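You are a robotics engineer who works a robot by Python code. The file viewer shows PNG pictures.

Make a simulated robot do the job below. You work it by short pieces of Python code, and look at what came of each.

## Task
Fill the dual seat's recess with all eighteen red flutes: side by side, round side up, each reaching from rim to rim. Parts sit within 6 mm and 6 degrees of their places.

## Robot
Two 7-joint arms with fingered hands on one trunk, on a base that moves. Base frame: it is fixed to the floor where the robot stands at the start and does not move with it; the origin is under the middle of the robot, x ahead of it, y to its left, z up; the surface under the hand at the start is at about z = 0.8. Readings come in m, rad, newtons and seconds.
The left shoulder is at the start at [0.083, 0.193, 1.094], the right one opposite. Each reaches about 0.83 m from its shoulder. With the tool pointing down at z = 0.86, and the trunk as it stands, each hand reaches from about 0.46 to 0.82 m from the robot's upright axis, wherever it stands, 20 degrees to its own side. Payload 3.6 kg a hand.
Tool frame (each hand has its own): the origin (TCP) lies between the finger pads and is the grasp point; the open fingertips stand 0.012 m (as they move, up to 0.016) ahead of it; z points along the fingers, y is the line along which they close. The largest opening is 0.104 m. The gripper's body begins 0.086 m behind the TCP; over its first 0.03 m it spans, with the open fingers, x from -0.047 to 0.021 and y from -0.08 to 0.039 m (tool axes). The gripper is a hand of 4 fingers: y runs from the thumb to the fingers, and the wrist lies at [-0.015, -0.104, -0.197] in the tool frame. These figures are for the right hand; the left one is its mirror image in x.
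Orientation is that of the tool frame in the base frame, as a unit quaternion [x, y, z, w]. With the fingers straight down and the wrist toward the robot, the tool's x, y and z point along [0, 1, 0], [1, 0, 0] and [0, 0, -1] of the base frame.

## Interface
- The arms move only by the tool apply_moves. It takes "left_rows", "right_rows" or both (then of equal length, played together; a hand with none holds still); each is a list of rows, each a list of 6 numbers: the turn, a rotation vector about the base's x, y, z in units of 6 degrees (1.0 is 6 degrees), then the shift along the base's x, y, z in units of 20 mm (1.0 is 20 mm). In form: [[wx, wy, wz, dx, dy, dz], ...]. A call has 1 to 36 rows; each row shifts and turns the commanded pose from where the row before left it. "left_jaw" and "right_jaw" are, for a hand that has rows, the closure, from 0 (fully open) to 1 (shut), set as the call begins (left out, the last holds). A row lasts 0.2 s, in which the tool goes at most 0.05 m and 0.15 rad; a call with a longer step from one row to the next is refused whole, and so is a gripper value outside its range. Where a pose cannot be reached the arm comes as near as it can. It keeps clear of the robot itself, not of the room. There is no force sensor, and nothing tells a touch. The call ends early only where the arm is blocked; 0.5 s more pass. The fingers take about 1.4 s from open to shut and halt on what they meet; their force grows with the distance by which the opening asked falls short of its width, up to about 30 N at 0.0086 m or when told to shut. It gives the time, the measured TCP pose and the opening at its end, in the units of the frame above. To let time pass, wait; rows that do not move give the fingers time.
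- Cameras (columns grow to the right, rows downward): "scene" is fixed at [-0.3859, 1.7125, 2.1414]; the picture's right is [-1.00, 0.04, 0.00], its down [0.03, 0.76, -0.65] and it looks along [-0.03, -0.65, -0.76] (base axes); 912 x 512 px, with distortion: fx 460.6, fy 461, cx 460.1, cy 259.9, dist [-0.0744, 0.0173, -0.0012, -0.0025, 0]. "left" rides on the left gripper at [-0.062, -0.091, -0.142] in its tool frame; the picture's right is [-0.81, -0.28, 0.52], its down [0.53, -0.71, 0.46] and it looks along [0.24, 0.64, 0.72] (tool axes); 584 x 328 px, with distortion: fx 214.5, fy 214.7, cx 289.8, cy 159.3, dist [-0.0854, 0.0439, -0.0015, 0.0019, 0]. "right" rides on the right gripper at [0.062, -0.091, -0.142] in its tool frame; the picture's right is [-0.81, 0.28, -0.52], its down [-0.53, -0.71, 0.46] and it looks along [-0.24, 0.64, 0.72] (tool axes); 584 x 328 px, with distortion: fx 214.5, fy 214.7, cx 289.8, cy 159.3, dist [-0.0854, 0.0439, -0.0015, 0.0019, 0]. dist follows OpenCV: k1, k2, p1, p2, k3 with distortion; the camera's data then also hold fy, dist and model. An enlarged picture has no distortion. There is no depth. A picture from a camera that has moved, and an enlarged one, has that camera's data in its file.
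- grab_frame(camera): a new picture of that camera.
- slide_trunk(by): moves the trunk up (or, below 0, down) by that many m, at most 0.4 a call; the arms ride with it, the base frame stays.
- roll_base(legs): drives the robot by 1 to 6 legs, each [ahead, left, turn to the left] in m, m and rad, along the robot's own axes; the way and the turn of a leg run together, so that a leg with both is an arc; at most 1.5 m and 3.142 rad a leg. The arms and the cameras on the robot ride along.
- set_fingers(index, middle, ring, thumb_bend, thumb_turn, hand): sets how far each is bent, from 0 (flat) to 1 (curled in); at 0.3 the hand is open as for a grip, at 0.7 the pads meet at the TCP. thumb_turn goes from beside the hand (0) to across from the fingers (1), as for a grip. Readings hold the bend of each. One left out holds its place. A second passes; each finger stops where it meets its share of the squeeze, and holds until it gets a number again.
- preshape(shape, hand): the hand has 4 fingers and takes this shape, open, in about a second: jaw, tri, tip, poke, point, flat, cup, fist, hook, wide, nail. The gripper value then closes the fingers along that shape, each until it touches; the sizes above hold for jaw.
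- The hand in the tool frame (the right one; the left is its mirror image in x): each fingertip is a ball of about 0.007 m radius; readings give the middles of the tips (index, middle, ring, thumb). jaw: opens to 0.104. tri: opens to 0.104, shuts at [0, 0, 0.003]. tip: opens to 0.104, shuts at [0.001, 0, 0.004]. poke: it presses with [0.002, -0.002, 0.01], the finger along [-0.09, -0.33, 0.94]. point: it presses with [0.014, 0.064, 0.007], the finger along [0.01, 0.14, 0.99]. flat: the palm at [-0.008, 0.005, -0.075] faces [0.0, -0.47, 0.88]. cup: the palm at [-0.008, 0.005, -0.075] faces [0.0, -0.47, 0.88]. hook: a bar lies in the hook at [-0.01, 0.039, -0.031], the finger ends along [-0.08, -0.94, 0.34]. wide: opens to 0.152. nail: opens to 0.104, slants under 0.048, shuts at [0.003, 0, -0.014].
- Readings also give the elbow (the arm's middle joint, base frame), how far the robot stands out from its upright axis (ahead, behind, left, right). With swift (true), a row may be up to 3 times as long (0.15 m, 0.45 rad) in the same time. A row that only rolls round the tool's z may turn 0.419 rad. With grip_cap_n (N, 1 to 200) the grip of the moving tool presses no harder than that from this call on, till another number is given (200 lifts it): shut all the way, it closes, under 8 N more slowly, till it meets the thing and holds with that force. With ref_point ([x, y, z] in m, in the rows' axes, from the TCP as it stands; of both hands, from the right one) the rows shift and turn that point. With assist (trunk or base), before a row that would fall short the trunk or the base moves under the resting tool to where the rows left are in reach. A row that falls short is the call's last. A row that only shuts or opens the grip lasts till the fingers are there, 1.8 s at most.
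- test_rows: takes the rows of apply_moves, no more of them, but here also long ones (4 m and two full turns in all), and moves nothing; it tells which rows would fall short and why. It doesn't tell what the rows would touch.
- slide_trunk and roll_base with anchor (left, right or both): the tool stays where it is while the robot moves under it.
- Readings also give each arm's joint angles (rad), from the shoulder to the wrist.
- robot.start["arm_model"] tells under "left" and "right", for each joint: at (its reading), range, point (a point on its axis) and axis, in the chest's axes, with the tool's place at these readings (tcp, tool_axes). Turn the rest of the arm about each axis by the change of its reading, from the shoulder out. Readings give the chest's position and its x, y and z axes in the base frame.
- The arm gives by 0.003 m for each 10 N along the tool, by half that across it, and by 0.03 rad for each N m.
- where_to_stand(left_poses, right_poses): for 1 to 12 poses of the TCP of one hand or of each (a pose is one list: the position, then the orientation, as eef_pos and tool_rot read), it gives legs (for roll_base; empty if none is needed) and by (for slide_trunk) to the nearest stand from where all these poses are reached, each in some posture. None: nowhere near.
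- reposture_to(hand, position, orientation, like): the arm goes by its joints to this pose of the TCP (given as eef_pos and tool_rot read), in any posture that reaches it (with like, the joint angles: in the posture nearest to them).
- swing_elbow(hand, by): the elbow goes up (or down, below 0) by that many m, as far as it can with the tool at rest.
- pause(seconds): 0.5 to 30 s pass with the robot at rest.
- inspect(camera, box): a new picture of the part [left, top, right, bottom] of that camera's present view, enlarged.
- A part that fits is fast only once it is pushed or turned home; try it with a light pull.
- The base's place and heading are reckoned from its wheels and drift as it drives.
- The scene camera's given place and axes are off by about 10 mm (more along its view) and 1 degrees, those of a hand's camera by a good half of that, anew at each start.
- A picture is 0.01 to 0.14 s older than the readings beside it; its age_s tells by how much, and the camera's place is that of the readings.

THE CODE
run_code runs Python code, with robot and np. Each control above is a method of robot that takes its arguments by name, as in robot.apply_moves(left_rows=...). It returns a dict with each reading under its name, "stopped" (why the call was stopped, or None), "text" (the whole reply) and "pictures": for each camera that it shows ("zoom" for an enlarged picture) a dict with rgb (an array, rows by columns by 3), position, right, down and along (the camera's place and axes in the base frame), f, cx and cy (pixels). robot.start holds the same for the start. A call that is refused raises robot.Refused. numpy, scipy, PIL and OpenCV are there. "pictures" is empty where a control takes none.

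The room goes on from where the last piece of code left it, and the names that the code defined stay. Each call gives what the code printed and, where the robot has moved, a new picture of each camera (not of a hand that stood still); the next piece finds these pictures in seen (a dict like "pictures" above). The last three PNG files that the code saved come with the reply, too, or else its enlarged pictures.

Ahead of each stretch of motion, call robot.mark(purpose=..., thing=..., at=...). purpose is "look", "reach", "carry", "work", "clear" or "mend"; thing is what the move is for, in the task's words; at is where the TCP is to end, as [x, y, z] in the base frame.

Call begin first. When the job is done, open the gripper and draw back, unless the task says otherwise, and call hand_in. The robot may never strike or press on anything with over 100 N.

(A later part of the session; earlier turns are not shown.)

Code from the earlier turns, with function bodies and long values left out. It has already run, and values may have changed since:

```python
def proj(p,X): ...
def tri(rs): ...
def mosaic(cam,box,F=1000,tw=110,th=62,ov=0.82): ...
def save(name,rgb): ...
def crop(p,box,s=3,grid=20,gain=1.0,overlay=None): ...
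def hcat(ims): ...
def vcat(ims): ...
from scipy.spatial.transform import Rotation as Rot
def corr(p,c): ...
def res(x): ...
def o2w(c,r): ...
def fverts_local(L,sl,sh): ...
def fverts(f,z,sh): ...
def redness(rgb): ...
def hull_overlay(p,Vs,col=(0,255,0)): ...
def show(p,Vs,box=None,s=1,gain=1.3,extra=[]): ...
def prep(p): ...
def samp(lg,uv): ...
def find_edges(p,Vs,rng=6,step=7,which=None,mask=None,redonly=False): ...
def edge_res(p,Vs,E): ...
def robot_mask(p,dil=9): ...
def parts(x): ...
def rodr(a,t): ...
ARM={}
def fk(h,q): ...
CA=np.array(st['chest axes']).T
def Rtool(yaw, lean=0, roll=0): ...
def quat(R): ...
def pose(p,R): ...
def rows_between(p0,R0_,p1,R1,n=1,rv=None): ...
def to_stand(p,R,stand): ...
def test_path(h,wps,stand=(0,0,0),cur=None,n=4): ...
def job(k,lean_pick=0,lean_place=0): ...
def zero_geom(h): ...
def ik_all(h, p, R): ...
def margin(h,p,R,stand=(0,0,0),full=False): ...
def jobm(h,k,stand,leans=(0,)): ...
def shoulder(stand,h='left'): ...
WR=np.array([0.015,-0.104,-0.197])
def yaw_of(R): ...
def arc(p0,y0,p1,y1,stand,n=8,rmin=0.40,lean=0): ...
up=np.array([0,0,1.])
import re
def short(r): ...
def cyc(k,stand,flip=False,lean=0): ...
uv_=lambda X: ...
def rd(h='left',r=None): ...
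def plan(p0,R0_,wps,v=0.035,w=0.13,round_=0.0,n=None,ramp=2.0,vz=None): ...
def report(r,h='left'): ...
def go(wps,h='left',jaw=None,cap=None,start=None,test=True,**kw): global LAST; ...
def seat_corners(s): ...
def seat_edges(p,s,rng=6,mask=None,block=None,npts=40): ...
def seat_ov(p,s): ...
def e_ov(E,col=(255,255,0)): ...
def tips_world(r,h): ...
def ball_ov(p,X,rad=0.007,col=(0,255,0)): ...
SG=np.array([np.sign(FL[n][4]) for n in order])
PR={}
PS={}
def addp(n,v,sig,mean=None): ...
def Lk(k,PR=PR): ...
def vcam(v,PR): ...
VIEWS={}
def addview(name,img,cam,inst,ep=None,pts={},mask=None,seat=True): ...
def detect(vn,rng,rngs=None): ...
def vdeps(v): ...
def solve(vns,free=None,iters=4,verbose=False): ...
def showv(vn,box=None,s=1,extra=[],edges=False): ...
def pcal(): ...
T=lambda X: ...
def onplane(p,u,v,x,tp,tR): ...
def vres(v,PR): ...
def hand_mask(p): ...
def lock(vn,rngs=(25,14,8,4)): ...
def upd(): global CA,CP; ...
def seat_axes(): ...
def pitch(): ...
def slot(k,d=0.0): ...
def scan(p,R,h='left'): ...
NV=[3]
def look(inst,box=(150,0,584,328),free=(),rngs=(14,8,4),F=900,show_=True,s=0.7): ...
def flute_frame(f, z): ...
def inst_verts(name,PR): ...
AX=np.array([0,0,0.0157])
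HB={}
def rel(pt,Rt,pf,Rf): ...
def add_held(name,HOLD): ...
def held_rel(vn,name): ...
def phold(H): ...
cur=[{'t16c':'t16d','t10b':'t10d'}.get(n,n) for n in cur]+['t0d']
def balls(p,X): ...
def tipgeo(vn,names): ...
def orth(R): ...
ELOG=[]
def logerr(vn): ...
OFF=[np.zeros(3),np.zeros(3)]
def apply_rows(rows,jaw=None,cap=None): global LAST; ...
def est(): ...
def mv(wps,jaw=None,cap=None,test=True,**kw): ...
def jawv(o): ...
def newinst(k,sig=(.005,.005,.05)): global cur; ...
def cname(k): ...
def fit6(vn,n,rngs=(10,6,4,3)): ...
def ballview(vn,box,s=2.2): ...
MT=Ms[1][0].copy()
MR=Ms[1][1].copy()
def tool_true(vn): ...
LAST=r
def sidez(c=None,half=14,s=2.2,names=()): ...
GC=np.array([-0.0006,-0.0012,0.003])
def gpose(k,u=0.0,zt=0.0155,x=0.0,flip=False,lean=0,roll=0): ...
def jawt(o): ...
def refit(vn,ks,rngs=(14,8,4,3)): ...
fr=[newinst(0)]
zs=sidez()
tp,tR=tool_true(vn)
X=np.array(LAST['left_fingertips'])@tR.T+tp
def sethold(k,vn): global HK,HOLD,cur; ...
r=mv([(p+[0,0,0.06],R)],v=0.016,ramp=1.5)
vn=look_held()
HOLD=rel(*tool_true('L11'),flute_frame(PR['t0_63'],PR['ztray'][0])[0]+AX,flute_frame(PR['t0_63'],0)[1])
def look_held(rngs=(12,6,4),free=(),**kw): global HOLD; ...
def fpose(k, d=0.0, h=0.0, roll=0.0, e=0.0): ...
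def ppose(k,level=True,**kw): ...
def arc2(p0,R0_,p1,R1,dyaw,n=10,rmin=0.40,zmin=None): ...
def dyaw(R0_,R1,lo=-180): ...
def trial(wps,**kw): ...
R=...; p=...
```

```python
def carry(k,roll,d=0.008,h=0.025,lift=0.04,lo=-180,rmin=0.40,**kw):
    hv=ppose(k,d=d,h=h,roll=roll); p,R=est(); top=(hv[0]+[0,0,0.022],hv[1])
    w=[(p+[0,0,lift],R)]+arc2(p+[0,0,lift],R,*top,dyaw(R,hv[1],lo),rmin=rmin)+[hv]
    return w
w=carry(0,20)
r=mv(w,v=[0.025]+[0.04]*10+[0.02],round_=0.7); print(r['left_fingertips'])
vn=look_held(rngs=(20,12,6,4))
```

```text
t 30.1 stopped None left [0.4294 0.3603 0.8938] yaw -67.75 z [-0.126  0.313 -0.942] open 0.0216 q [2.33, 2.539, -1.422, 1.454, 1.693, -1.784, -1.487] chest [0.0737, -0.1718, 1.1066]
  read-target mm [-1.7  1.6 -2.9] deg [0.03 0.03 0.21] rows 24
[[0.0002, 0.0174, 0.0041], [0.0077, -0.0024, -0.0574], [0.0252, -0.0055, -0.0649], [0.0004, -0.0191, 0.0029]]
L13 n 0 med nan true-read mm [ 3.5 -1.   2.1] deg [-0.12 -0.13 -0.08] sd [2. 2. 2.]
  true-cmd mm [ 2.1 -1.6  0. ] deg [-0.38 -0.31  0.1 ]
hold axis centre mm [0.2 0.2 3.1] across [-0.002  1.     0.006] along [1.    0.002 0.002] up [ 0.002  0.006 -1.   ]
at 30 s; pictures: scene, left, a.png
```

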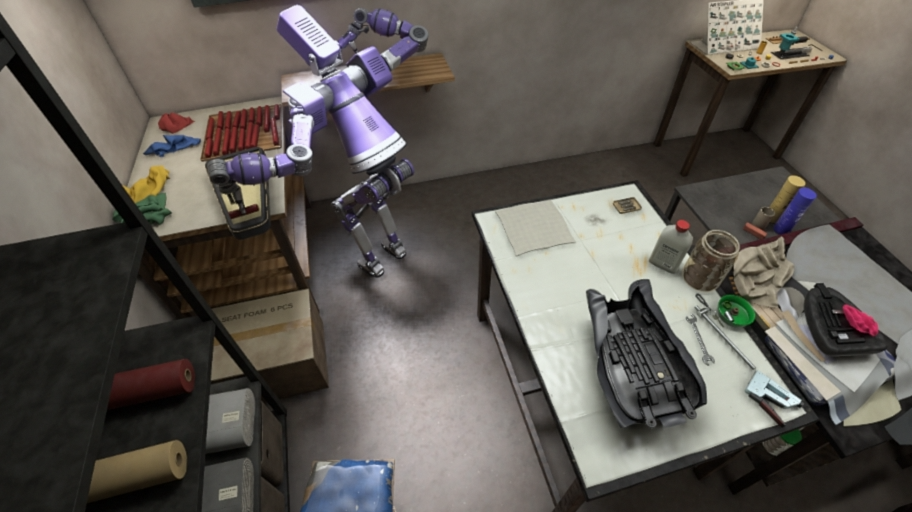

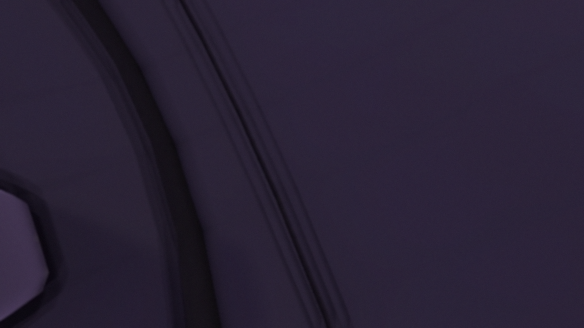

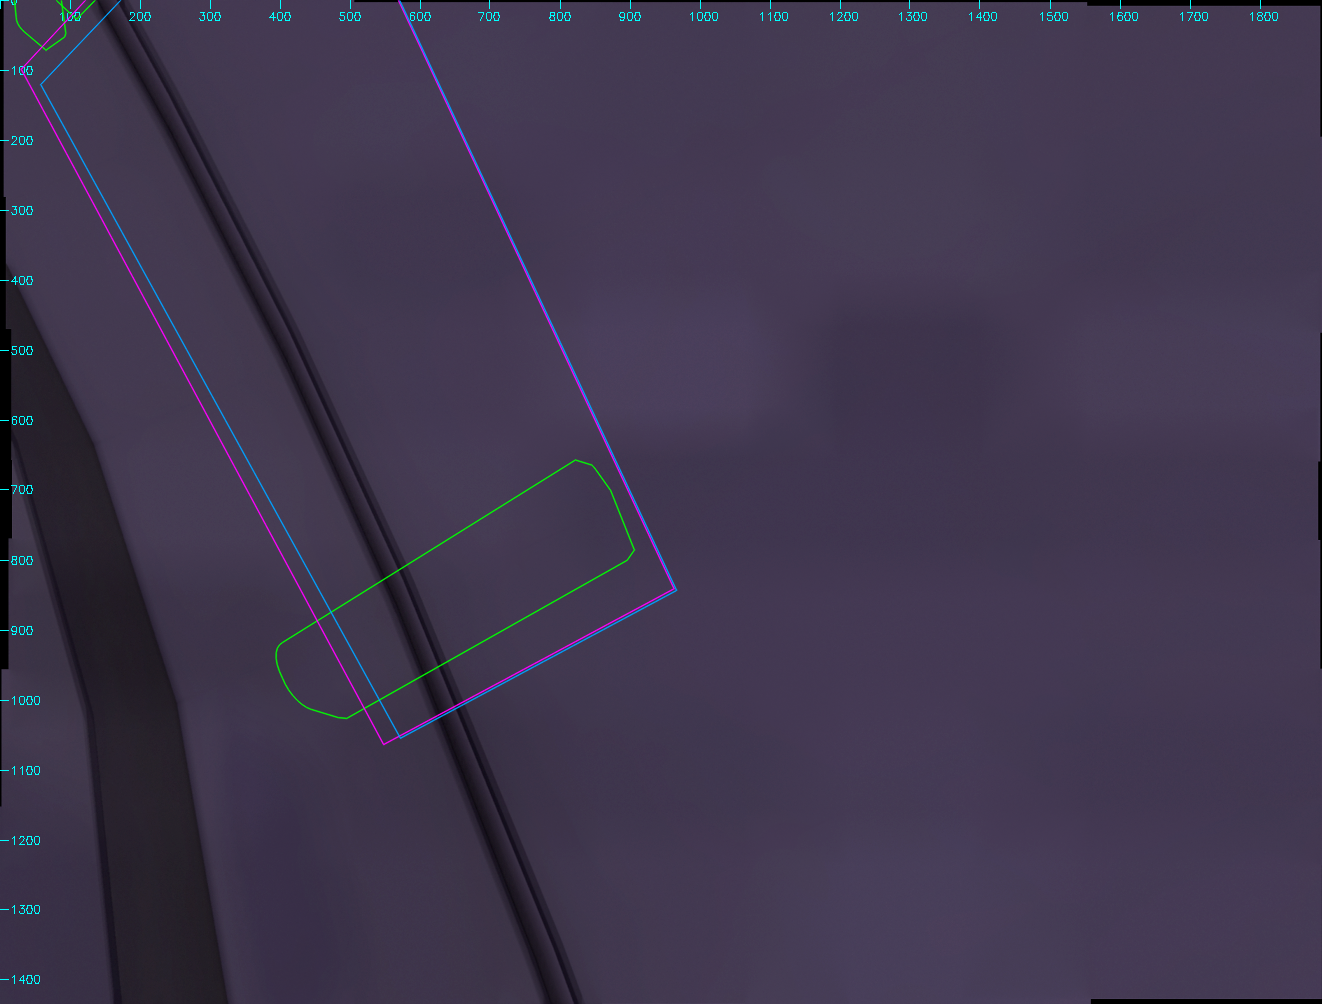

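```python
del VIEWS[vn]; ELOG.pop()
zs=sidez(half=45); save('a.png',zs['rgb'])
zs=sidez(rd()[0],half=15); p,R=est(); V=(fverts_local(Lk(0),SG[0]*PR['len'][2],PR['shape'])-AX)@(R@HOLD[1]).T+p+R@HOLD[0]
save('b.png',crop(zs,[150,0,762,514],2,gain=1.6,overlay=hull_overlay(zs,[V])+seat_ov(zs,PR['seat'])))
CAMP=MT+MR@PR['calL'][:3]
def camclear(p,R,el):
    W=p+R@WR; c=p+R@CAMP; d=el-W; d/=np.linalg.norm(d); out=[]
    for tgt in (c,):
        s_=(tgt-W)@d; out+= [s_,np.linalg.norm(tgt-W-s_*d)]
    # least distance of the sight line camera->TCP to the forearm axis
    X=c+np.linspace(0,1,20)[:,None]*(p-c); s_=((X-W)@d).clip(0,0.28); out.append(np.linalg.norm(X-W-s_[:,None]*d,axis=1).min())
    return np.round(out,3)
def scan(p,R,h='left',lim=-0.02):
    Q,EL=ik_all(h,p,R); rg=ARM[h]['rng']; m=np.minimum(Q-rg[:,0],rg[:,1]-Q)
    for i in np.where((m.min(1)>lim)&(Q[:,0]>0)&(EL[:,2]>0.95))[0]: print(Q[i].round(2),EL[i].round(3),m[i].min().round(2),camclear(p,R,EL[i]))
np.set_printoptions(suppress=True,linewidth=200)
print(LAST['left_elbow'],camclear(p,R,np.array(LAST['left_elbow']))); scan(p,R)
```

```text
[0.1811, 0.268, 1.0518] [0.086 0.033 0.033]
[ 2.89  1.09  1.21  1.47 -1.89 -1.59 -3.01] [0.474 0.114 1.185] -0.01 [-0.004  0.092  0.092]
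[1.97 1.16 1.58 1.47 1.69 2.01 0.09] [0.49  0.111 1.079] -0.0 [0.009 0.092 0.092]
[2.89 1.09 1.21 1.47 1.25 1.59 0.13] [0.474 0.114 1.185] 0.08 [-0.004  0.092  0.092]
[2.77 1.11 1.25 1.47 1.31 1.65 0.12] [0.48  0.111 1.171] 0.19 [-0.003  0.092  0.092]
[2.65 1.12 1.29 1.47 1.38 1.71 0.1 ] [0.484 0.11  1.156] 0.3 [-0.002  0.092  0.092]
[2.52 1.14 1.34 1.47 1.44 1.77 0.09] [0.488 0.109 1.141] 0.24 [0.    0.092 0.092]
[2.39 1.15 1.39 1.47 1.5  1.83 0.08] [0.49  0.109 1.126] 0.18 [0.002 0.092 0.092]
[2.25 1.16 1.45 1.47 1.56 1.89 0.08] [0.491 0.109 1.11 ] 0.12 [0.004 0.092 0.092]
[2.11 1.16 1.51 1.47 1.62 1.95 0.08] [0.491 0.11  1.094] 0.06 [0.007 0.092 0.092]
[ 2.59  2.5  -1.32  1.47  1.45 -2.01 -1.48] [0.203 0.257 1.003] -0.0 [0.088 0.026 0.026]
[ 2.52  2.51 -1.34  1.47  1.52 -1.95 -1.47] [0.195 0.26  1.016] 0.05 [0.088 0.027 0.027]
[ 2.45  2.52 -1.37  1.47  1.58 -1.89 -1.47] [0.189 0.263 1.03 ] 0.04 [0.087 0.029 0.029]
[ 2.38  2.53 -1.4   1.47  1.64 -1.83 -1.47] [0.183 0.265 1.044] 0.03 [0.086 0.032 0.032]
[ 2.32  2.54 -1.43  1.47  1.7  -1.77 -1.48] [0.178 0.267 1.059] 0.02 [0.085 0.035 0.035]
[ 2.25  2.55 -1.45  1.47  1.76 -1.71 -1.49] [0.175 0.267 1.074] 0.02 [0.084 0.039 0.039]
[ 2.18  2.56 -1.48  1.47  1.83 -1.65 -1.5 ] [0.172 0.268 1.09 ] 0.01 [0.082 0.042 0.042]
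[ 2.11  2.56 -1.51  1.47  1.89 -1.59 -1.52] [0.171 0.268 1.105] 0.01 [0.079 0.047 0.047]
[ 2.05  2.56 -1.54  1.47  1.95 -1.54 -1.54] [0.171 0.267 1.121] 0.0 [0.077 0.051 0.051]
[ 1.98  2.56 -1.57  1.47  2.02 -1.48 -1.57] [0.172 0.265 1.136] 0.0 [0.074 0.055 0.055]
[ 1.91  2.56 -1.6   1.47  2.08 -1.43 -1.59] [0.175 0.263 1.151] 0.0 [0.071 0.058 0.058]
[ 1.85  2.56 -1.63  1.47  2.15 -1.38 -1.63] [0.179 0.261 1.166] 0.01 [0.068 0.062 0.062]
[ 1.78  2.56 -1.66  1.47  2.22 -1.33 -1.66] [0.184 0.258 1.181] 0.01 [0.064 0.066 0.066]
[ 1.71  2.55 -1.69  1.47  2.29 -1.28 -1.7 ] [0.19  0.254 1.195] 0.02 [0.061 0.069 0.069]
[ 1.64  2.54 -1.72  1.47  2.37 -1.24 -1.75] [0.197 0.25  1.208] 0.02 [0.057 0.072 0.072]
[ 1.58  2.53 -1.75  1.47  2.45 -1.19 -1.79] [0.205 0.245 1.22 ] 0.03 [0.053 0.075 0.075]
[ 1.51  2.52 -1.78  1.47  2.53 -1.16 -1.85] [0.214 0.24  1.232] 0.04 [0.049 0.078 0.078]
[ 1.44  2.51 -1.81  1.47  2.62 -1.13 -1.9 ] [0.224 0.234 1.243] 0.06 [0.045 0.08  0.08 ]
[ 1.37  2.5  -1.83  1.47  2.71 -1.1  -1.96] [0.235 0.229 1.252] 0.07 [0.041 0.082 0.082]
[ 1.3   2.48 -1.86  1.47  2.8  -1.08 -2.03] [0.246 0.223 1.261] 0.06 [0.037 0.084 0.084]
[ 0.81  2.34 -2.    1.47 -2.8  -1.07 -2.5 ] [0.339 0.175 1.286] 0.06 [0.011 0.091 0.091]
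[ 0.74  2.32 -2.01  1.47 -2.71 -1.1  -2.57] [0.353 0.168 1.284] 0.15 [0.009 0.092 0.092]
[ 0.66  2.29 -2.02  1.47 -2.62 -1.13 -2.63] [0.367 0.162 1.281] 0.24 [0.006 0.092 0.092]
[ 0.58  2.27 -2.03  1.47 -2.54 -1.16 -2.68] [0.38  0.155 1.276] 0.3 [0.003 0.092 0.092]
[ 0.51  2.24 -2.03  1.47 -2.45 -1.19 -2.74] [0.394 0.149 1.27 ] 0.27 [0.001 0.092 0.092]
[ 0.42  2.22 -2.04  1.47 -2.37 -1.23 -2.78] [0.406 0.143 1.263] 0.22 [-0.001  0.092  0.092]
[ 0.34  2.19 -2.03  1.47 -2.3  -1.28 -2.83] [0.418 0.138 1.255] 0.17 [-0.002  0.092  0.092]
[ 0.25  2.17 -2.03  1.47 -2.22 -1.32 -2.87] [0.43  0.132 1.246] 0.13 [-0.003  0.092  0.092]
[ 0.16  2.14 -2.02  1.47 -2.15 -1.37 -2.9 ] [0.44  0.128 1.236] 0.1 [-0.004  0.092  0.092]
[ 0.06  2.12 -2.01  1.47 -2.08 -1.43 -2.94] [0.45  0.123 1.224] 0.07 [-0.004  0.092  0.092]
[ 2.59  2.5  -1.32  1.47 -1.69  2.01  1.66] [0.203 0.257 1.003] -0.0 [0.088 0.026 0.026]
[ 2.52  2.51 -1.34  1.47 -1.63  1.95  1.67] [0.195 0.26  1.016] 0.05 [0.088 0.027 0.027]
[ 2.45  2.52 -1.37  1.47 -1.56  1.89  1.67] [0.189 0.263 1.03 ] 0.04 [0.087 0.029 0.029]
[ 2.38  2.53 -1.4   1.47 -1.5   1.83  1.67] [0.183 0.265 1.044] 0.03 [0.086 0.032 0.032]
[ 2.32  2.54 -1.43  1.47 -1.44  1.77  1.66] [0.178 0.267 1.059] 0.02 [0.085 0.035 0.035]
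[ 2.25  2.55 -1.45  1.47 -1.38  1.71  1.65] [0.175 0.267 1.074] 0.02 [0.084 0.039 0.039]
[ 2.18  2.56 -1.48  1.47 -1.32  1.65  1.64] [0.172 0.268 1.09 ] 0.01 [0.082 0.042 0.042]
[ 2.11  2.56 -1.51  1.47 -1.25  1.59  1.62] [0.171 0.268 1.105] 0.01 [0.079 0.047 0.047]
[ 2.05  2.56 -1.54  1.47 -1.19  1.54  1.6 ] [0.171 0.267 1.121] 0.0 [0.077 0.051 0.051]
[ 1.98  2.56 -1.57  1.47 -1.13  1.48  1.57] [0.172 0.265 1.136] 0.0 [0.074 0.055 0.055]
[ 1.91  2.56 -1.6   1.47 -1.06  1.43  1.55] [0.175 0.263 1.151] 0.0 [0.071 0.058 0.058]
[ 1.85  2.56 -1.63  1.47 -0.99  1.38  1.51] [0.179 0.261 1.166] 0.01 [0.068 0.062 0.062]
[ 1.78  2.56 -1.66  1.47 -0.92  1.33  1.48] [0.184 0.258 1.181] 0.01 [0.064 0.066 0.066]
[ 1.71  2.55 -1.69  1.47 -0.85  1.28  1.44] [0.19  0.254 1.195] 0.02 [0.061 0.069 0.069]
[ 1.64  2.54 -1.72  1.47 -0.77  1.24  1.4 ] [0.197 0.25  1.208] 0.02 [0.057 0.072 0.072]
[ 1.58  2.53 -1.75  1.47 -0.69  1.19  1.35] [0.205 0.245 1.22 ] 0.03 [0.053 0.075 0.075]
[ 1.51  2.52 -1.78  1.47 -0.61  1.16  1.3 ] [0.214 0.24  1.232] 0.04 [0.049 0.078 0.078]
[ 1.44  2.51 -1.81  1.47 -0.52  1.13  1.24] [0.224 0.234 1.243] 0.06 [0.045 0.08  0.08 ]
[ 1.37  2.5  -1.83  1.47 -0.43  1.1   1.18] [0.235 0.229 1.252] 0.07 [0.041 0.082 0.082]
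[ 1.3   2.48 -1.86  1.47 -0.34  1.08  1.12] [0.246 0.223 1.261] 0.09 [0.037 0.084 0.084]
[ 1.24  2.46 -1.88  1.47 -0.25  1.06  1.05] [0.258 0.216 1.268] 0.1 [0.033 0.086 0.086]
[ 1.17  2.45 -1.9   1.47 -0.15  1.05  0.98] [0.271 0.21  1.274] 0.12 [0.029 0.087 0.087]
[ 1.1   2.43 -1.93  1.47 -0.05  1.04  0.91] [0.284 0.203 1.279] 0.14 [0.025 0.088 0.088]
[ 1.03  2.41 -1.95  1.47  0.05  1.04  0.84] [0.298 0.196 1.283] 0.16 [0.022 0.089 0.089]
[ 0.96  2.39 -1.96  1.47  0.15  1.05  0.77] [0.311 0.189 1.285] 0.18 [0.018 0.09  0.09 ]
[ 0.89  2.36 -1.98  1.47  0.24  1.06  0.7 ] [0.325 0.182 1.286] 0.2 [0.015 0.091 0.091]
[ 0.81  2.34 -2.    1.47  0.34  1.07  0.64] [0.339 0.175 1.286] 0.22 [0.011 0.091 0.091]
[ 0.74  2.32 -2.01  1.47  0.43  1.1   0.57] [0.353 0.168 1.284] 0.25 [0.009 0.092 0.092]
[ 0.66  2.29 -2.02  1.47  0.52  1.13  0.51] [0.367 0.162 1.281] 0.27 [0.006 0.092 0.092]
[ 0.58  2.27 -2.03  1.47  0.61  1.16  0.46] [0.38  0.155 1.276] 0.3 [0.003 0.092 0.092]
[ 0.51  2.24 -2.03  1.47  0.69  1.19  0.41] [0.394 0.149 1.27 ] 0.32 [0.001 0.092 0.092]
[ 0.42  2.22 -2.04  1.47  0.77  1.23  0.36] [0.406 0.143 1.263] 0.35 [-0.001  0.092  0.092]
[ 0.34  2.19 -2.03  1.47  0.85  1.28  0.31] [0.418 0.138 1.255] 0.37 [-0.002  0.092  0.092]
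[ 0.25  2.17 -2.03  1.47  0.92  1.32  0.27] [0.43  0.132 1.246] 0.4 [-0.003  0.092  0.092]
[ 0.16  2.14 -2.02  1.47  0.99  1.37  0.24] [0.44  0.128 1.236] 0.42 [-0.004  0.092  0.092]
[ 0.06  2.12 -2.01  1.47  1.06  1.43  0.21] [0.45  0.123 1.224] 0.45 [-0.004  0.092  0.092]
at 30 s; pictures: a.png, b.png
```

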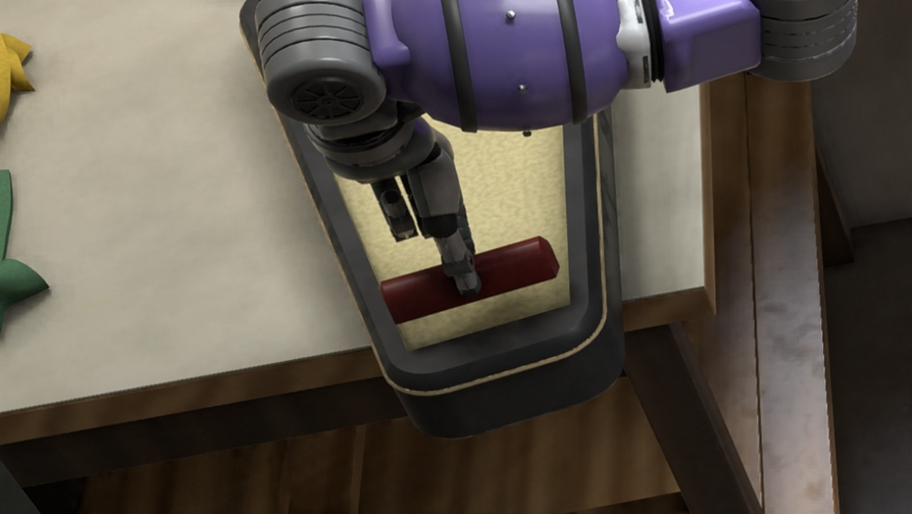

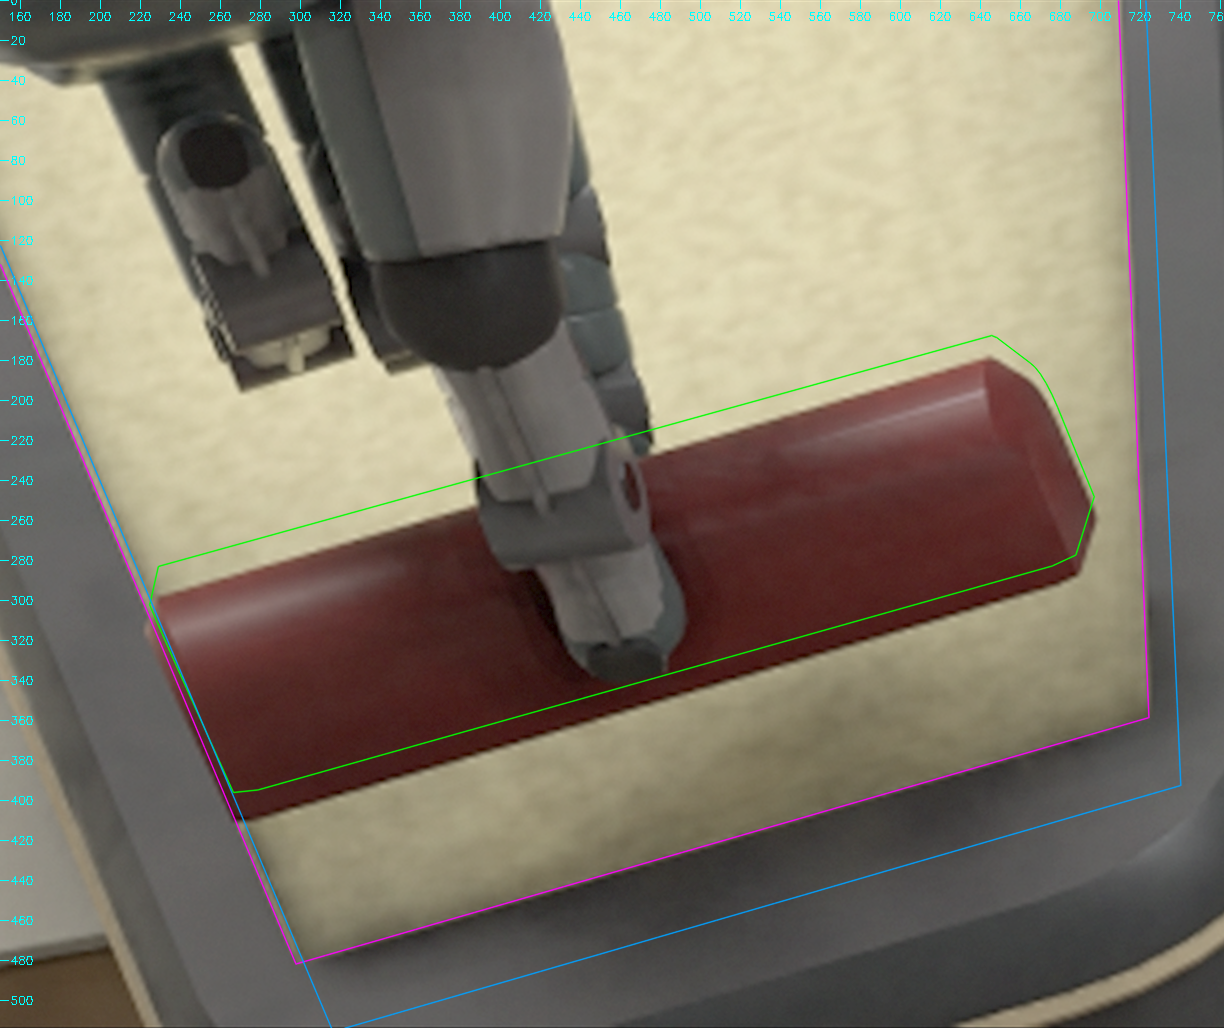

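```python
r=robot.swing_elbow(hand='left',by=0.16); LAST=r; upd(); report(r); print(r['left_elbow'],r['text'][:200])
print(camclear(*est(),np.array(LAST['left_elbow'])))
```

```text
t 31.6 stopped None left [0.4298 0.3599 0.8938] yaw -67.76 z [-0.128  0.314 -0.941] open 0.0217 q [1.614, 2.532, -1.742, 1.456, 2.414, -1.222, -1.773] chest [0.0739, -0.172, 1.1065]
[0.2019, 0.247, 1.2131] time: 31.6
left_eef_pos: [0.4298, 0.3599, 0.8938]
left_tool_rot: [0.967, 0.19, -0.033, -0.169]
left_opening: 0.0217
left_shape: tip
left_bend: [0.61, 1.0, 1.0, 0.62, 1.0]
left_fingertips: [[0.0002, 0.
[0.055 0.074 0.074]
at 32 s; pictures: scene
```

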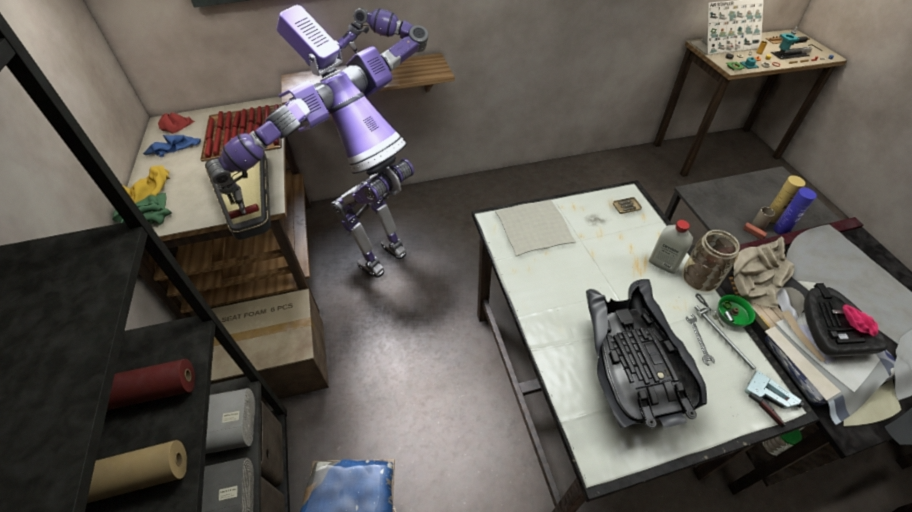

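```python
def sceneview(inst,X,half=24):
    sc=corr(robot.start['pictures']['scene'],PR['calS']); u,v=proj(sc,X)[0]
    z=robot.inspect(camera='scene',box=[int(u-half*1.75),int(v-half),int(u+half*1.75),int(v+half)])['pictures']['zoom']
    vn='S%d'%NV[0];NV[0]+=1; addview(vn,z,'S',inst); return vn
def look_held(rngs=(16,10,6,4),free=(),scene=True,show_=True):
    global HOLD
    hn='h%d_%d'%(HK,len(PR)); p,R=est(); HB[hn]=R@HOLD[1]; addp(hn,np.r_[p+R@HOLD[0],0,0,0],[.002,.002,.002,.05,.05,.05])
    vn=look(cur+[hn],free=[hn]+list(free),rngs=rngs,show_=False); logerr(vn)
    p,R=tool_true(vn); HB[hn]=R@HOLD[1]; addp(hn,np.r_[p+R@HOLD[0],0,0,0],[.0002,.0002,.0002,.004,.004,.004])
    vs=[vn]
    if scene: sv=sceneview([n for n in cur if n[0]=='s']+[hn],p); vs.append(sv)
    for rng in (10,5,3):
        for v in vs: detect(v,rng)
        solve(vs,free=[hn],iters=2)
    print('  n,med',[(len(vres(VIEWS[v],PR)),np.median(np.abs(vres(VIEWS[v],PR))).round(2)) for v in vs])
    HOLD=held_rel(vn,hn); phold(HOLD)
    if show_: save('a.png',vcat([showv(vn,s=0.6)]+([showv(sv,s=1.2)] if scene else [])))
    return vn
vn=look_held()
```

```text
L14 n 122 med 0.15 true-read mm [1.1 0.6 2.6] deg [ 0.18 -0.09  0.02] sd [0.9 1.2 0.6]
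  true-cmd mm [ 0.1 -0.3  0.5] deg [ 0.01 -0.14  0.21]
  n,med [(124, np.float64(0.22)), (116, np.float64(0.54))]
hold axis centre mm [0.5 0.7 4.3] across [0.011 1.    0.001] along [ 1.    -0.011  0.005] up [ 0.005  0.001 -1.   ]
at 32 s; pictures: a.png
```

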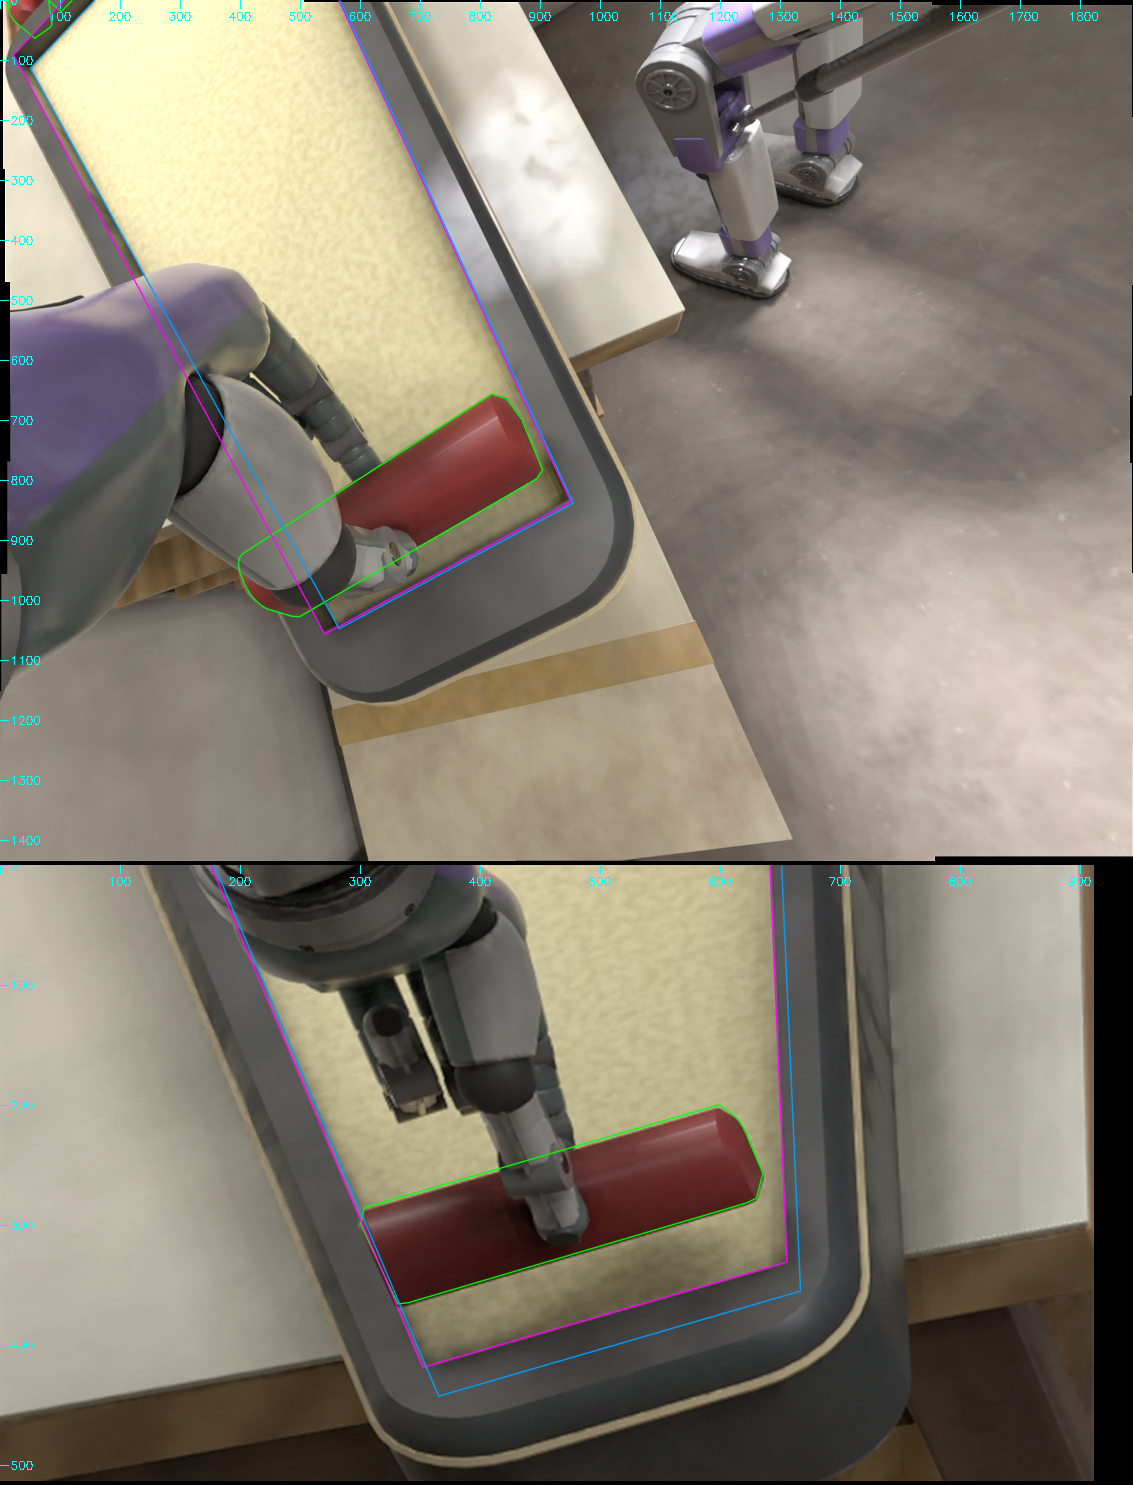

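```python
def seat_edges(p,s,rng=6,mask=None,npts=60):
    lg=prep(p);h,w=lg.shape[:2];V=seat_corners(s);out=[];cen=V[:4].mean(0)
    for i in range(4):
        j=(i+1)%4; d=V[j]-V[i]; nin=np.cross([0,0,1],d); nin/=np.linalg.norm(nin)
        if nin@(cen-V[i])<0: nin=-nin
        n=npts if i%2==0 else npts//2
        for lev in (0,1):
            T=(np.arange(n)+.5)/n; T=0.02+0.96*T
            X=V[i+4*lev]*(1-T[:,None])+V[j+4*lev]*T[:,None]
            ok=((X-p['position'])@p['along'])>0.04
            q=proj(p,X); dd=proj(p,X+d*1e-3)-q; nr=np.stack([dd[:,1],-dd[:,0]],1); nr/=np.linalg.norm(nr,axis=1)[:,None]
            sg=np.sign(((proj(p,X+nin*1e-3)-q)*nr).sum(1)); nr*=sg[:,None]
            wall=((proj(p,X+[0,0,-s[4]*(1-2*lev)])-q)*nr).sum(1)*(1-2*lev)
            ok&=(q[:,0]>rng+22)&(q[:,0]<w-rng-22)&(q[:,1]>rng+15)&(q[:,1]<h-rng-15)
            if lev: ok&=wall>rng+3
            qi=np.nan_to_num(q).round().astype(int); qi[:,0]=qi[:,0].clip(0,w-1); qi[:,1]=qi[:,1].clip(0,h-1)
            if mask is not None: ok&=~mask[qi[:,1],qi[:,0]]
            if not ok.any(): continue
            T,q,nr,wall=T[ok],q[ok],nr[ok],wall[ok]
            ss=np.arange(-rng-2,rng+2.01,0.5); c=samp(lg,q[:,None]+ss[None,:,None]*nr[:,None])
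            lin=np.exp(c).mean(-1); yel=(c[...,0]+c[...,1])/2-c[...,2]; red=c[...,0]-c[...,1]
            gy=yel[:,4:]-yel[:,:-4]; gl=(lin[:,4:]-lin[:,:-4])/100
            s1=gy.clip(0)*2.0*(yel[:,:-4]<0.15); s2=gl.clip(0)*(yel[:,4:]>0.15)*(lin[:,:-4]<150)
            sc=s2 if lev else np.where((wall<-6)[:,None],s2*(yel[:,:1]<0.15),s1)
            sc=sc*(red.max(1,keepdims=True)<0.25)*np.exp(-0.5*(ss[2:-2]/(rng*1.3))**2)
            jx=sc.argmax(1);best=sc.max(1);good=(best>0.12)&(jx>0)&(jx<sc.shape[1]-1)
            ar=np.arange(len(jx)); jj=jx.clip(1,sc.shape[1]-2); y0,y1,y2=sc[ar,jj-1],sc[ar,jj],sc[ar,jj+1]; off=(0.5*(y0-y2)/(y0-2*y1+y2-1e-9)).clip(-1,1)
            e=q+(ss[2:-2][jx]+off*0.5)[:,None]*nr
            m=good.sum()
            if m: out.append((0,np.full(m,i+4*lev),np.full(m,j+4*lev),T[good],e[good],nr[good],np.ones(m)))
    return out
GV={}
_iv2=inst_verts
def gworld(name):
    p,R=tool_true(GV[name]); f=PR[name]; return p+R@f[:3],R@Rot.from_rotvec(f[3:]).as_matrix()@HB[name]
def inst_verts(name,PR):
    if name[0]=='g':
        k=int(re.match(r'[a-z](\d+)',name).group(1)); p,R=gworld(name)
        return (fverts_local(Lk(k,PR),SG[k]*PR['len'][2],PR['shape'])-AX)@R.T+p
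    return _iv2(name,PR)
_vd=vdeps
def vdeps(v):
    d=_vd(v)
    for n in list(d):
        if n in GV: d|={VIEWS[GV[n]]['dn'],'calL'}
    return d
def seatrel(pf,Rf,k):
    # held flute relative to its slot: pivot offset d, pivot height h, lengthwise e, roll, pitch, yaw
    a,b=seat_axes(); W=PR['shape'][0]; x=Rf[:,0]*SG[k]; piv=pf+x*W/2-Rf[:,2]*AX[2]; o=slot(k)-a*W/2; y=Rf[:,1]*np.sign(Rf[:,1]@b)
    return dict(d=round(-(piv-o)@a*1e3,1),h=round((piv-o)[2]*1e3,1),e=round((piv-o)@b*1e3,1),roll=round(np.degrees(np.arcsin(-x[2])),1),pitch=round(np.degrees(np.arcsin(y[2])),1),yaw=round(np.degrees(np.arcsin(y@a)),1))
def fmt(d): return ' '.join('%s=%.1f'%a for a in d.items())
def look_held(rngs=(16,10,6,4,3),free=(),scene=True,show_=True,im=None,box=(150,0,460,328),sig=(.0004,.02)):
    global HOLD
    vn='L%d'%NV[0];NV[0]+=1
    if im is None: im=mosaic('left',list(box),F=900); im['rd']=dict(LAST)
    gn='g%d_%d'%(HK,len(PR)); GV[gn]=vn; HB[gn]=HOLD[1]; addp(gn,np.r_[HOLD[0],0,0,0],[sig[0]]*3+[sig[1]]*3)
    addview(vn,im,'L',cur+[gn],mask=hand_mask(im)); v=VIEWS[vn]; PS[v['dn']]=(np.zeros(6),np.array([.0012]*3+[.0025]*3))
    vs=[vn]
    if scene: sv=sceneview([n for n in cur if n[0]=='s']+[gn],est()[0]); vs.append(sv)
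    for rng in rngs:
        for a in vs: detect(a,rng)
        SD=solve(vs,free=[v['dn'],gn]+list(free),iters=2)
    print(vn,'n,med',[(len(vres(VIEWS[a],PR)),float(np.median(np.abs(vres(VIEWS[a],PR))).round(2))) for a in vs],'sd',(SD[v['dn']][:3]*1e3).round(1))
    logerr(vn); HOLD=(PR[gn][:3].copy(),Rot.from_rotvec(PR[gn][3:]).as_matrix()@HB[gn]); phold(HOLD)
    print('  in seat:',fmt(seatrel(*gworld(gn),HK)))
    if show_: save('a.png',hcat([showv(vn,s=0.6)]+([showv(sv,[120,0,792,514],s=1.2)] if scene else [])))
    return vn
HOLD=rel(*tool_true('L11'),flute_frame(PR['t0_63'],PR['ztray'][0])[0]+AX,flute_frame(PR['t0_63'],0)[1])
im=VIEWS[vn]['img']; del VIEWS[vn]; del VIEWS['S15']; ELOG.pop()
vn=look_held(im=im)
```

```text
L16 n,med [(189, 0.21), (154, 0.3)] sd [0.4 0.3 0.2]
  true-cmd mm [ 0.1  0.8 -0.5] deg [-0.21 -0.11  0.15]
hold axis centre mm [0.4 0.5 3.4] across [ 0.006  1.    -0.004] along [ 1.    -0.006  0.005] up [ 0.005 -0.004 -1.   ]
  in seat: d=5.5 h=23.4 e=1.1 roll=19.6 pitch=-0.1 yaw=0.7
at 32 s; pictures: a.png
```

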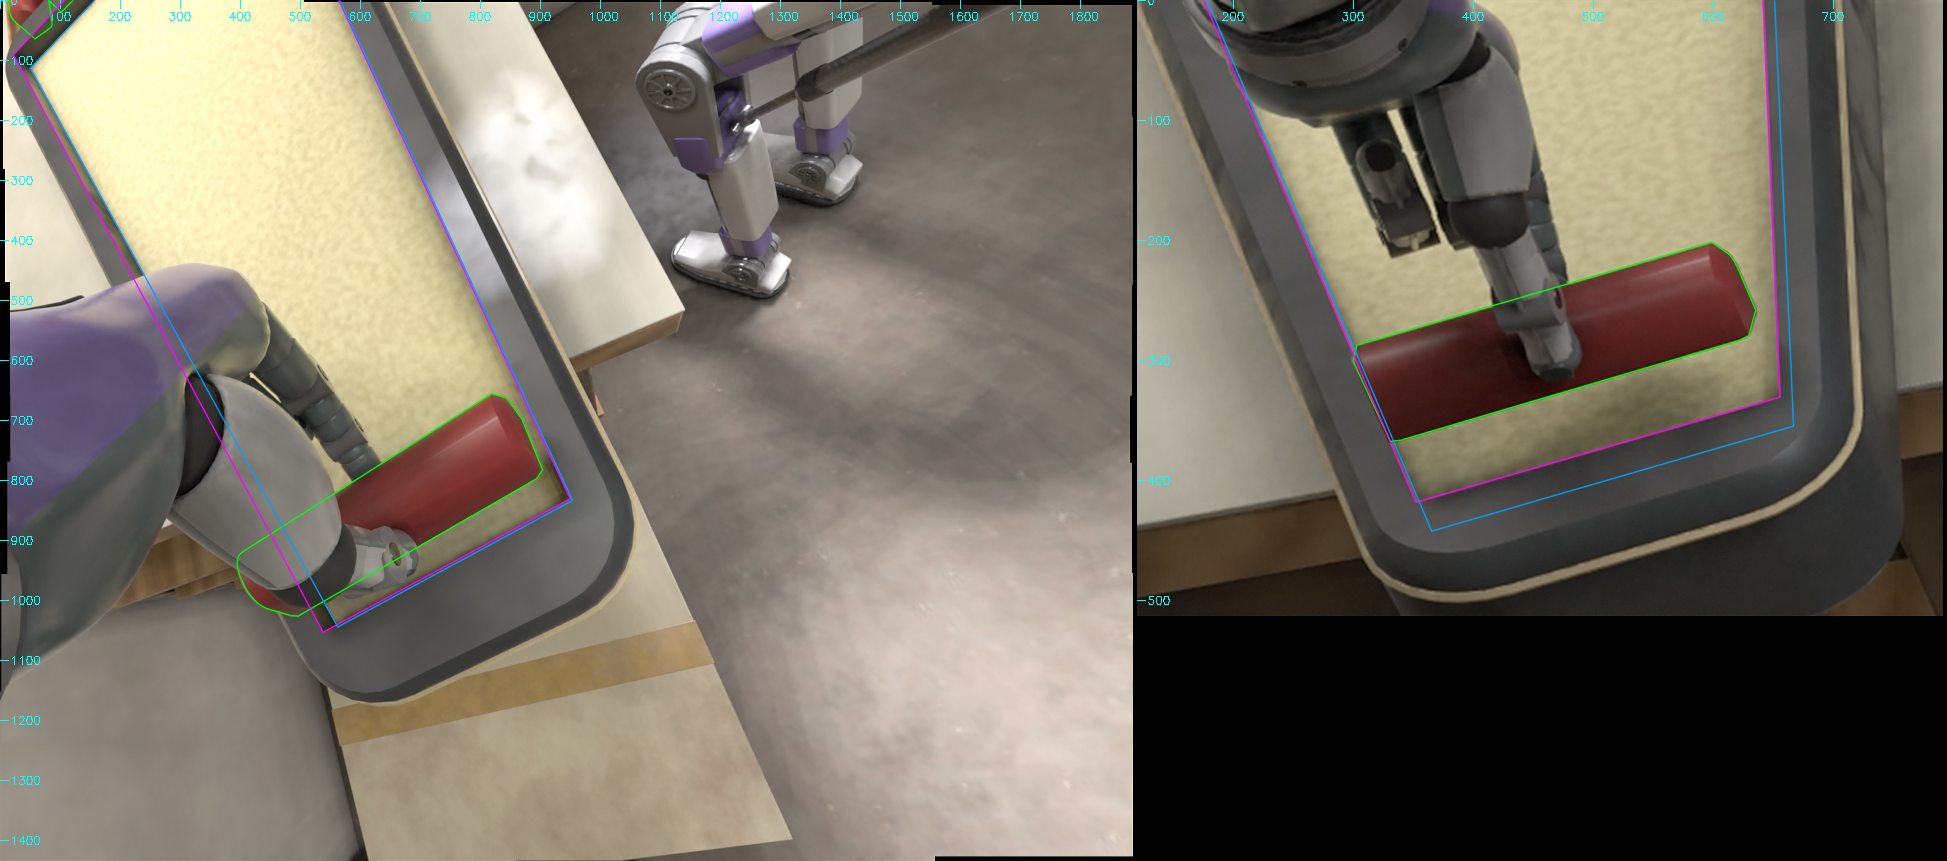

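```python
def setoff(): OFF[0]=ELOG[-1]['e'].copy(); OFF[1]=ELOG[-1]['w'].copy()
setoff()
r=mv([ppose(0,d=0.006,h=0.007,roll=20),ppose(0,d=0.0,h=0.0008,roll=20)],v=[0.009,0.005],ramp=1.2,round_=0.3)
vn=look_held()
```

```text
t 33.0 stopped None left [0.4285 0.3632 0.8732] yaw -68.39 z [-0.122  0.324 -0.938] open 0.0217 q [1.656, 2.517, -1.789, 1.456, 2.381, -1.185, -1.789] chest [0.0737, -0.1718, 1.1066]
  read-target mm [ 0.6 -2.9  0.3] deg [ 0.08 -0.16 -0.01] rows 5
L18 n,med [(141, 0.22), (119, 0.3)] sd [0.4 0.3 0.3]
  true-cmd mm [ 0.7 -0.3  0.3] deg [-0.15 -0.28  0.13]
hold axis centre mm [0.6 0.7 3.8] across [ 0.016  1.    -0.004] along [ 1.    -0.016 -0.005] up [-0.005 -0.004 -1.   ]
  in seat: d=1.4 h=1.1 e=0.8 roll=20.0 pitch=0.9 yaw=0.3
at 33 s; pictures: scene, left, a.png
```

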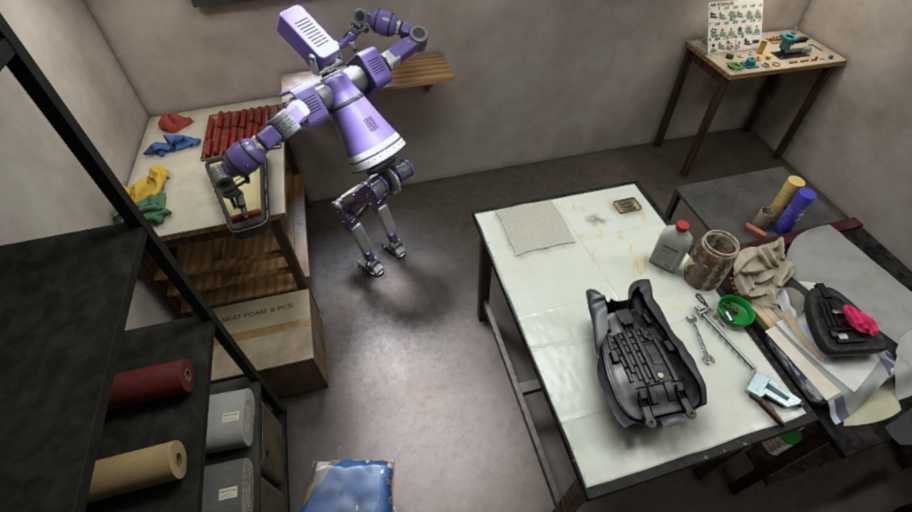

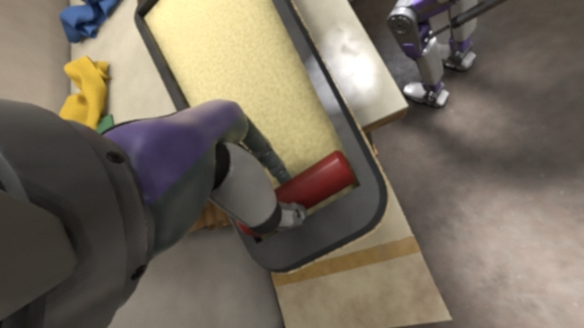

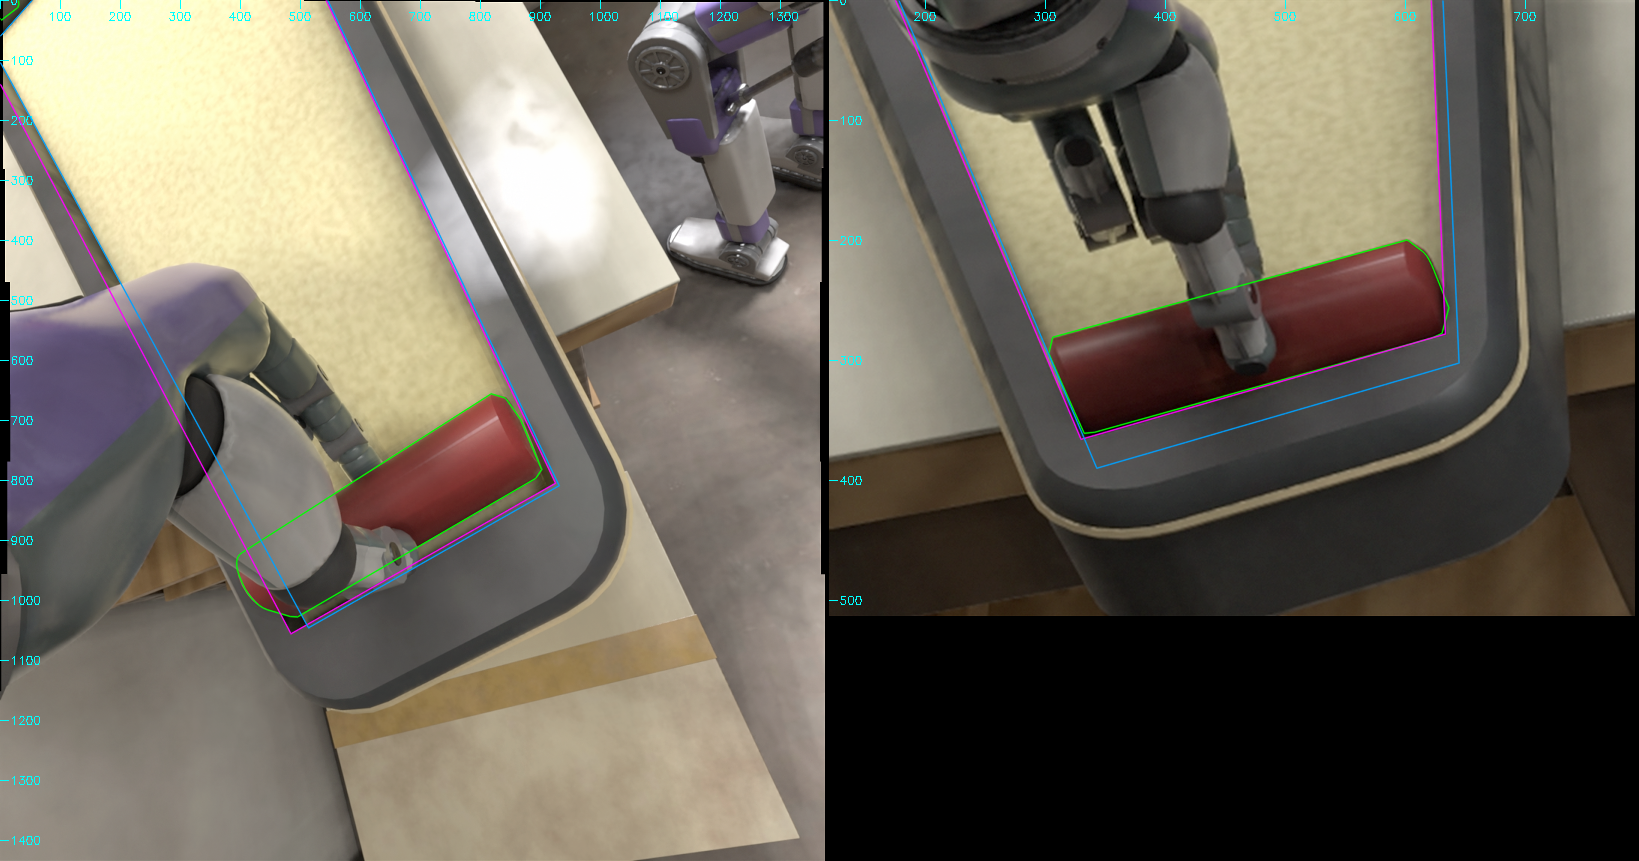

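```python
def newseat(k,d=0.0):
    global cur
    n='s%d_%d'%(k,len(PR)); s=slot(k,d); addp(n,[s[0],s[1],PR['seat'][2]],[.004,.004,.05]); cur=cur+[n]; return n
def seatlist():
    a,b=seat_axes(); out=[]
    for n in cur:
        if n[0]=='s':
            k=int(re.match(r's(\d+)',n).group(1)); f=PR[n]; dv=np.r_[f[:2],0]-slot(k)*[1,1,0]
            out.append('%d:(d%.1f e%.1f y%.1f)'%(k,-dv@a*1e3,dv@b*1e3,np.degrees(f[2]-PR['seat'][2])))
    print(' '.join(out))
def look_seat(free,scene=True,rngs=(16,10,6,4,3),box=(150,0,460,328),show_=True):
    vn='L%d'%NV[0];NV[0]+=1
    im=mosaic('left',list(box),F=900); im['rd']=dict(LAST)
    addview(vn,im,'L',cur,mask=hand_mask(im)); v=VIEWS[vn]; PS[v['dn']]=(np.zeros(6),np.array([.0012]*3+[.0025]*3)); vs=[vn]
    if scene: sv=sceneview([n for n in cur if n[0]=='s'],np.r_[PR[free[-1]][:2],0.87]); vs.append(sv)
    for rng in rngs:
        for a in vs: detect(a,rng)
        SD=solve(vs,free=[v['dn']]+list(free),iters=2)
    print(vn,'n,med',[(len(vres(VIEWS[a],PR)),float(np.median(np.abs(vres(VIEWS[a],PR))).round(2))) for a in vs]); logerr(vn); seatlist()
    if show_: save('a.png',hcat([showv(vn,s=0.6)]+([showv(sv,[120,0,792,514],s=1.2)] if scene else [])))
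    return vn
setoff()
p,R=est(); a,b=seat_axes()
r=mv([(p+a*0.0018-up*0.0006-b*0.0005,R)],n=1,test=False)
robot.mark(purpose='clear',thing='shortest red flute',at=[float(x) for x in p+up*0.05])
p,R=est()
rows=[[0]*6]*2+plan(p,R,[(p+up*0.012+a*0.002,R),(p+up*0.05+a*0.002,R)],v=[0.008,0.02],ramp=1.2)
r=apply_rows(rows,jaw=jawv(0.030)); print(r['left_fingertips'])
n=newseat(0); vn=look_seat([n])
```

```text
t 33.5 stopped None left [0.4264 0.3636 0.8733] yaw -68.39 z [-0.122  0.324 -0.938] open 0.0217 q [1.658, 2.52, -1.792, 1.454, 2.379, -1.187, -1.794] chest [0.0737, -0.1718, 1.1066]
  read-target mm [-1.  -2.9  0.2] deg [0.02 0.01 0.01] rows 1
t 36.1 stopped None left [0.4248 0.3673 0.9237] yaw -68.39 z [-0.122  0.324 -0.938] open 0.0299 q [1.581, 2.562, -1.693, 1.431, 2.429, -1.283, -1.799] chest [0.075, -0.1707, 1.1071]
[[-0.0007, 0.0227, 0.004], [0.0084, -0.0042, -0.0479], [0.025, -0.0074, -0.0561], [0.0005, -0.0233, 0.0026]]
L20 n,med [(193, 0.24), (83, 0.23)]
  true-cmd mm [-0.2 -0.2  1.5] deg [-0.1  -0.31  0.02]
0:(d2.0 e-0.5 y-0.6)
at 36 s; pictures: scene, left, a.png
```

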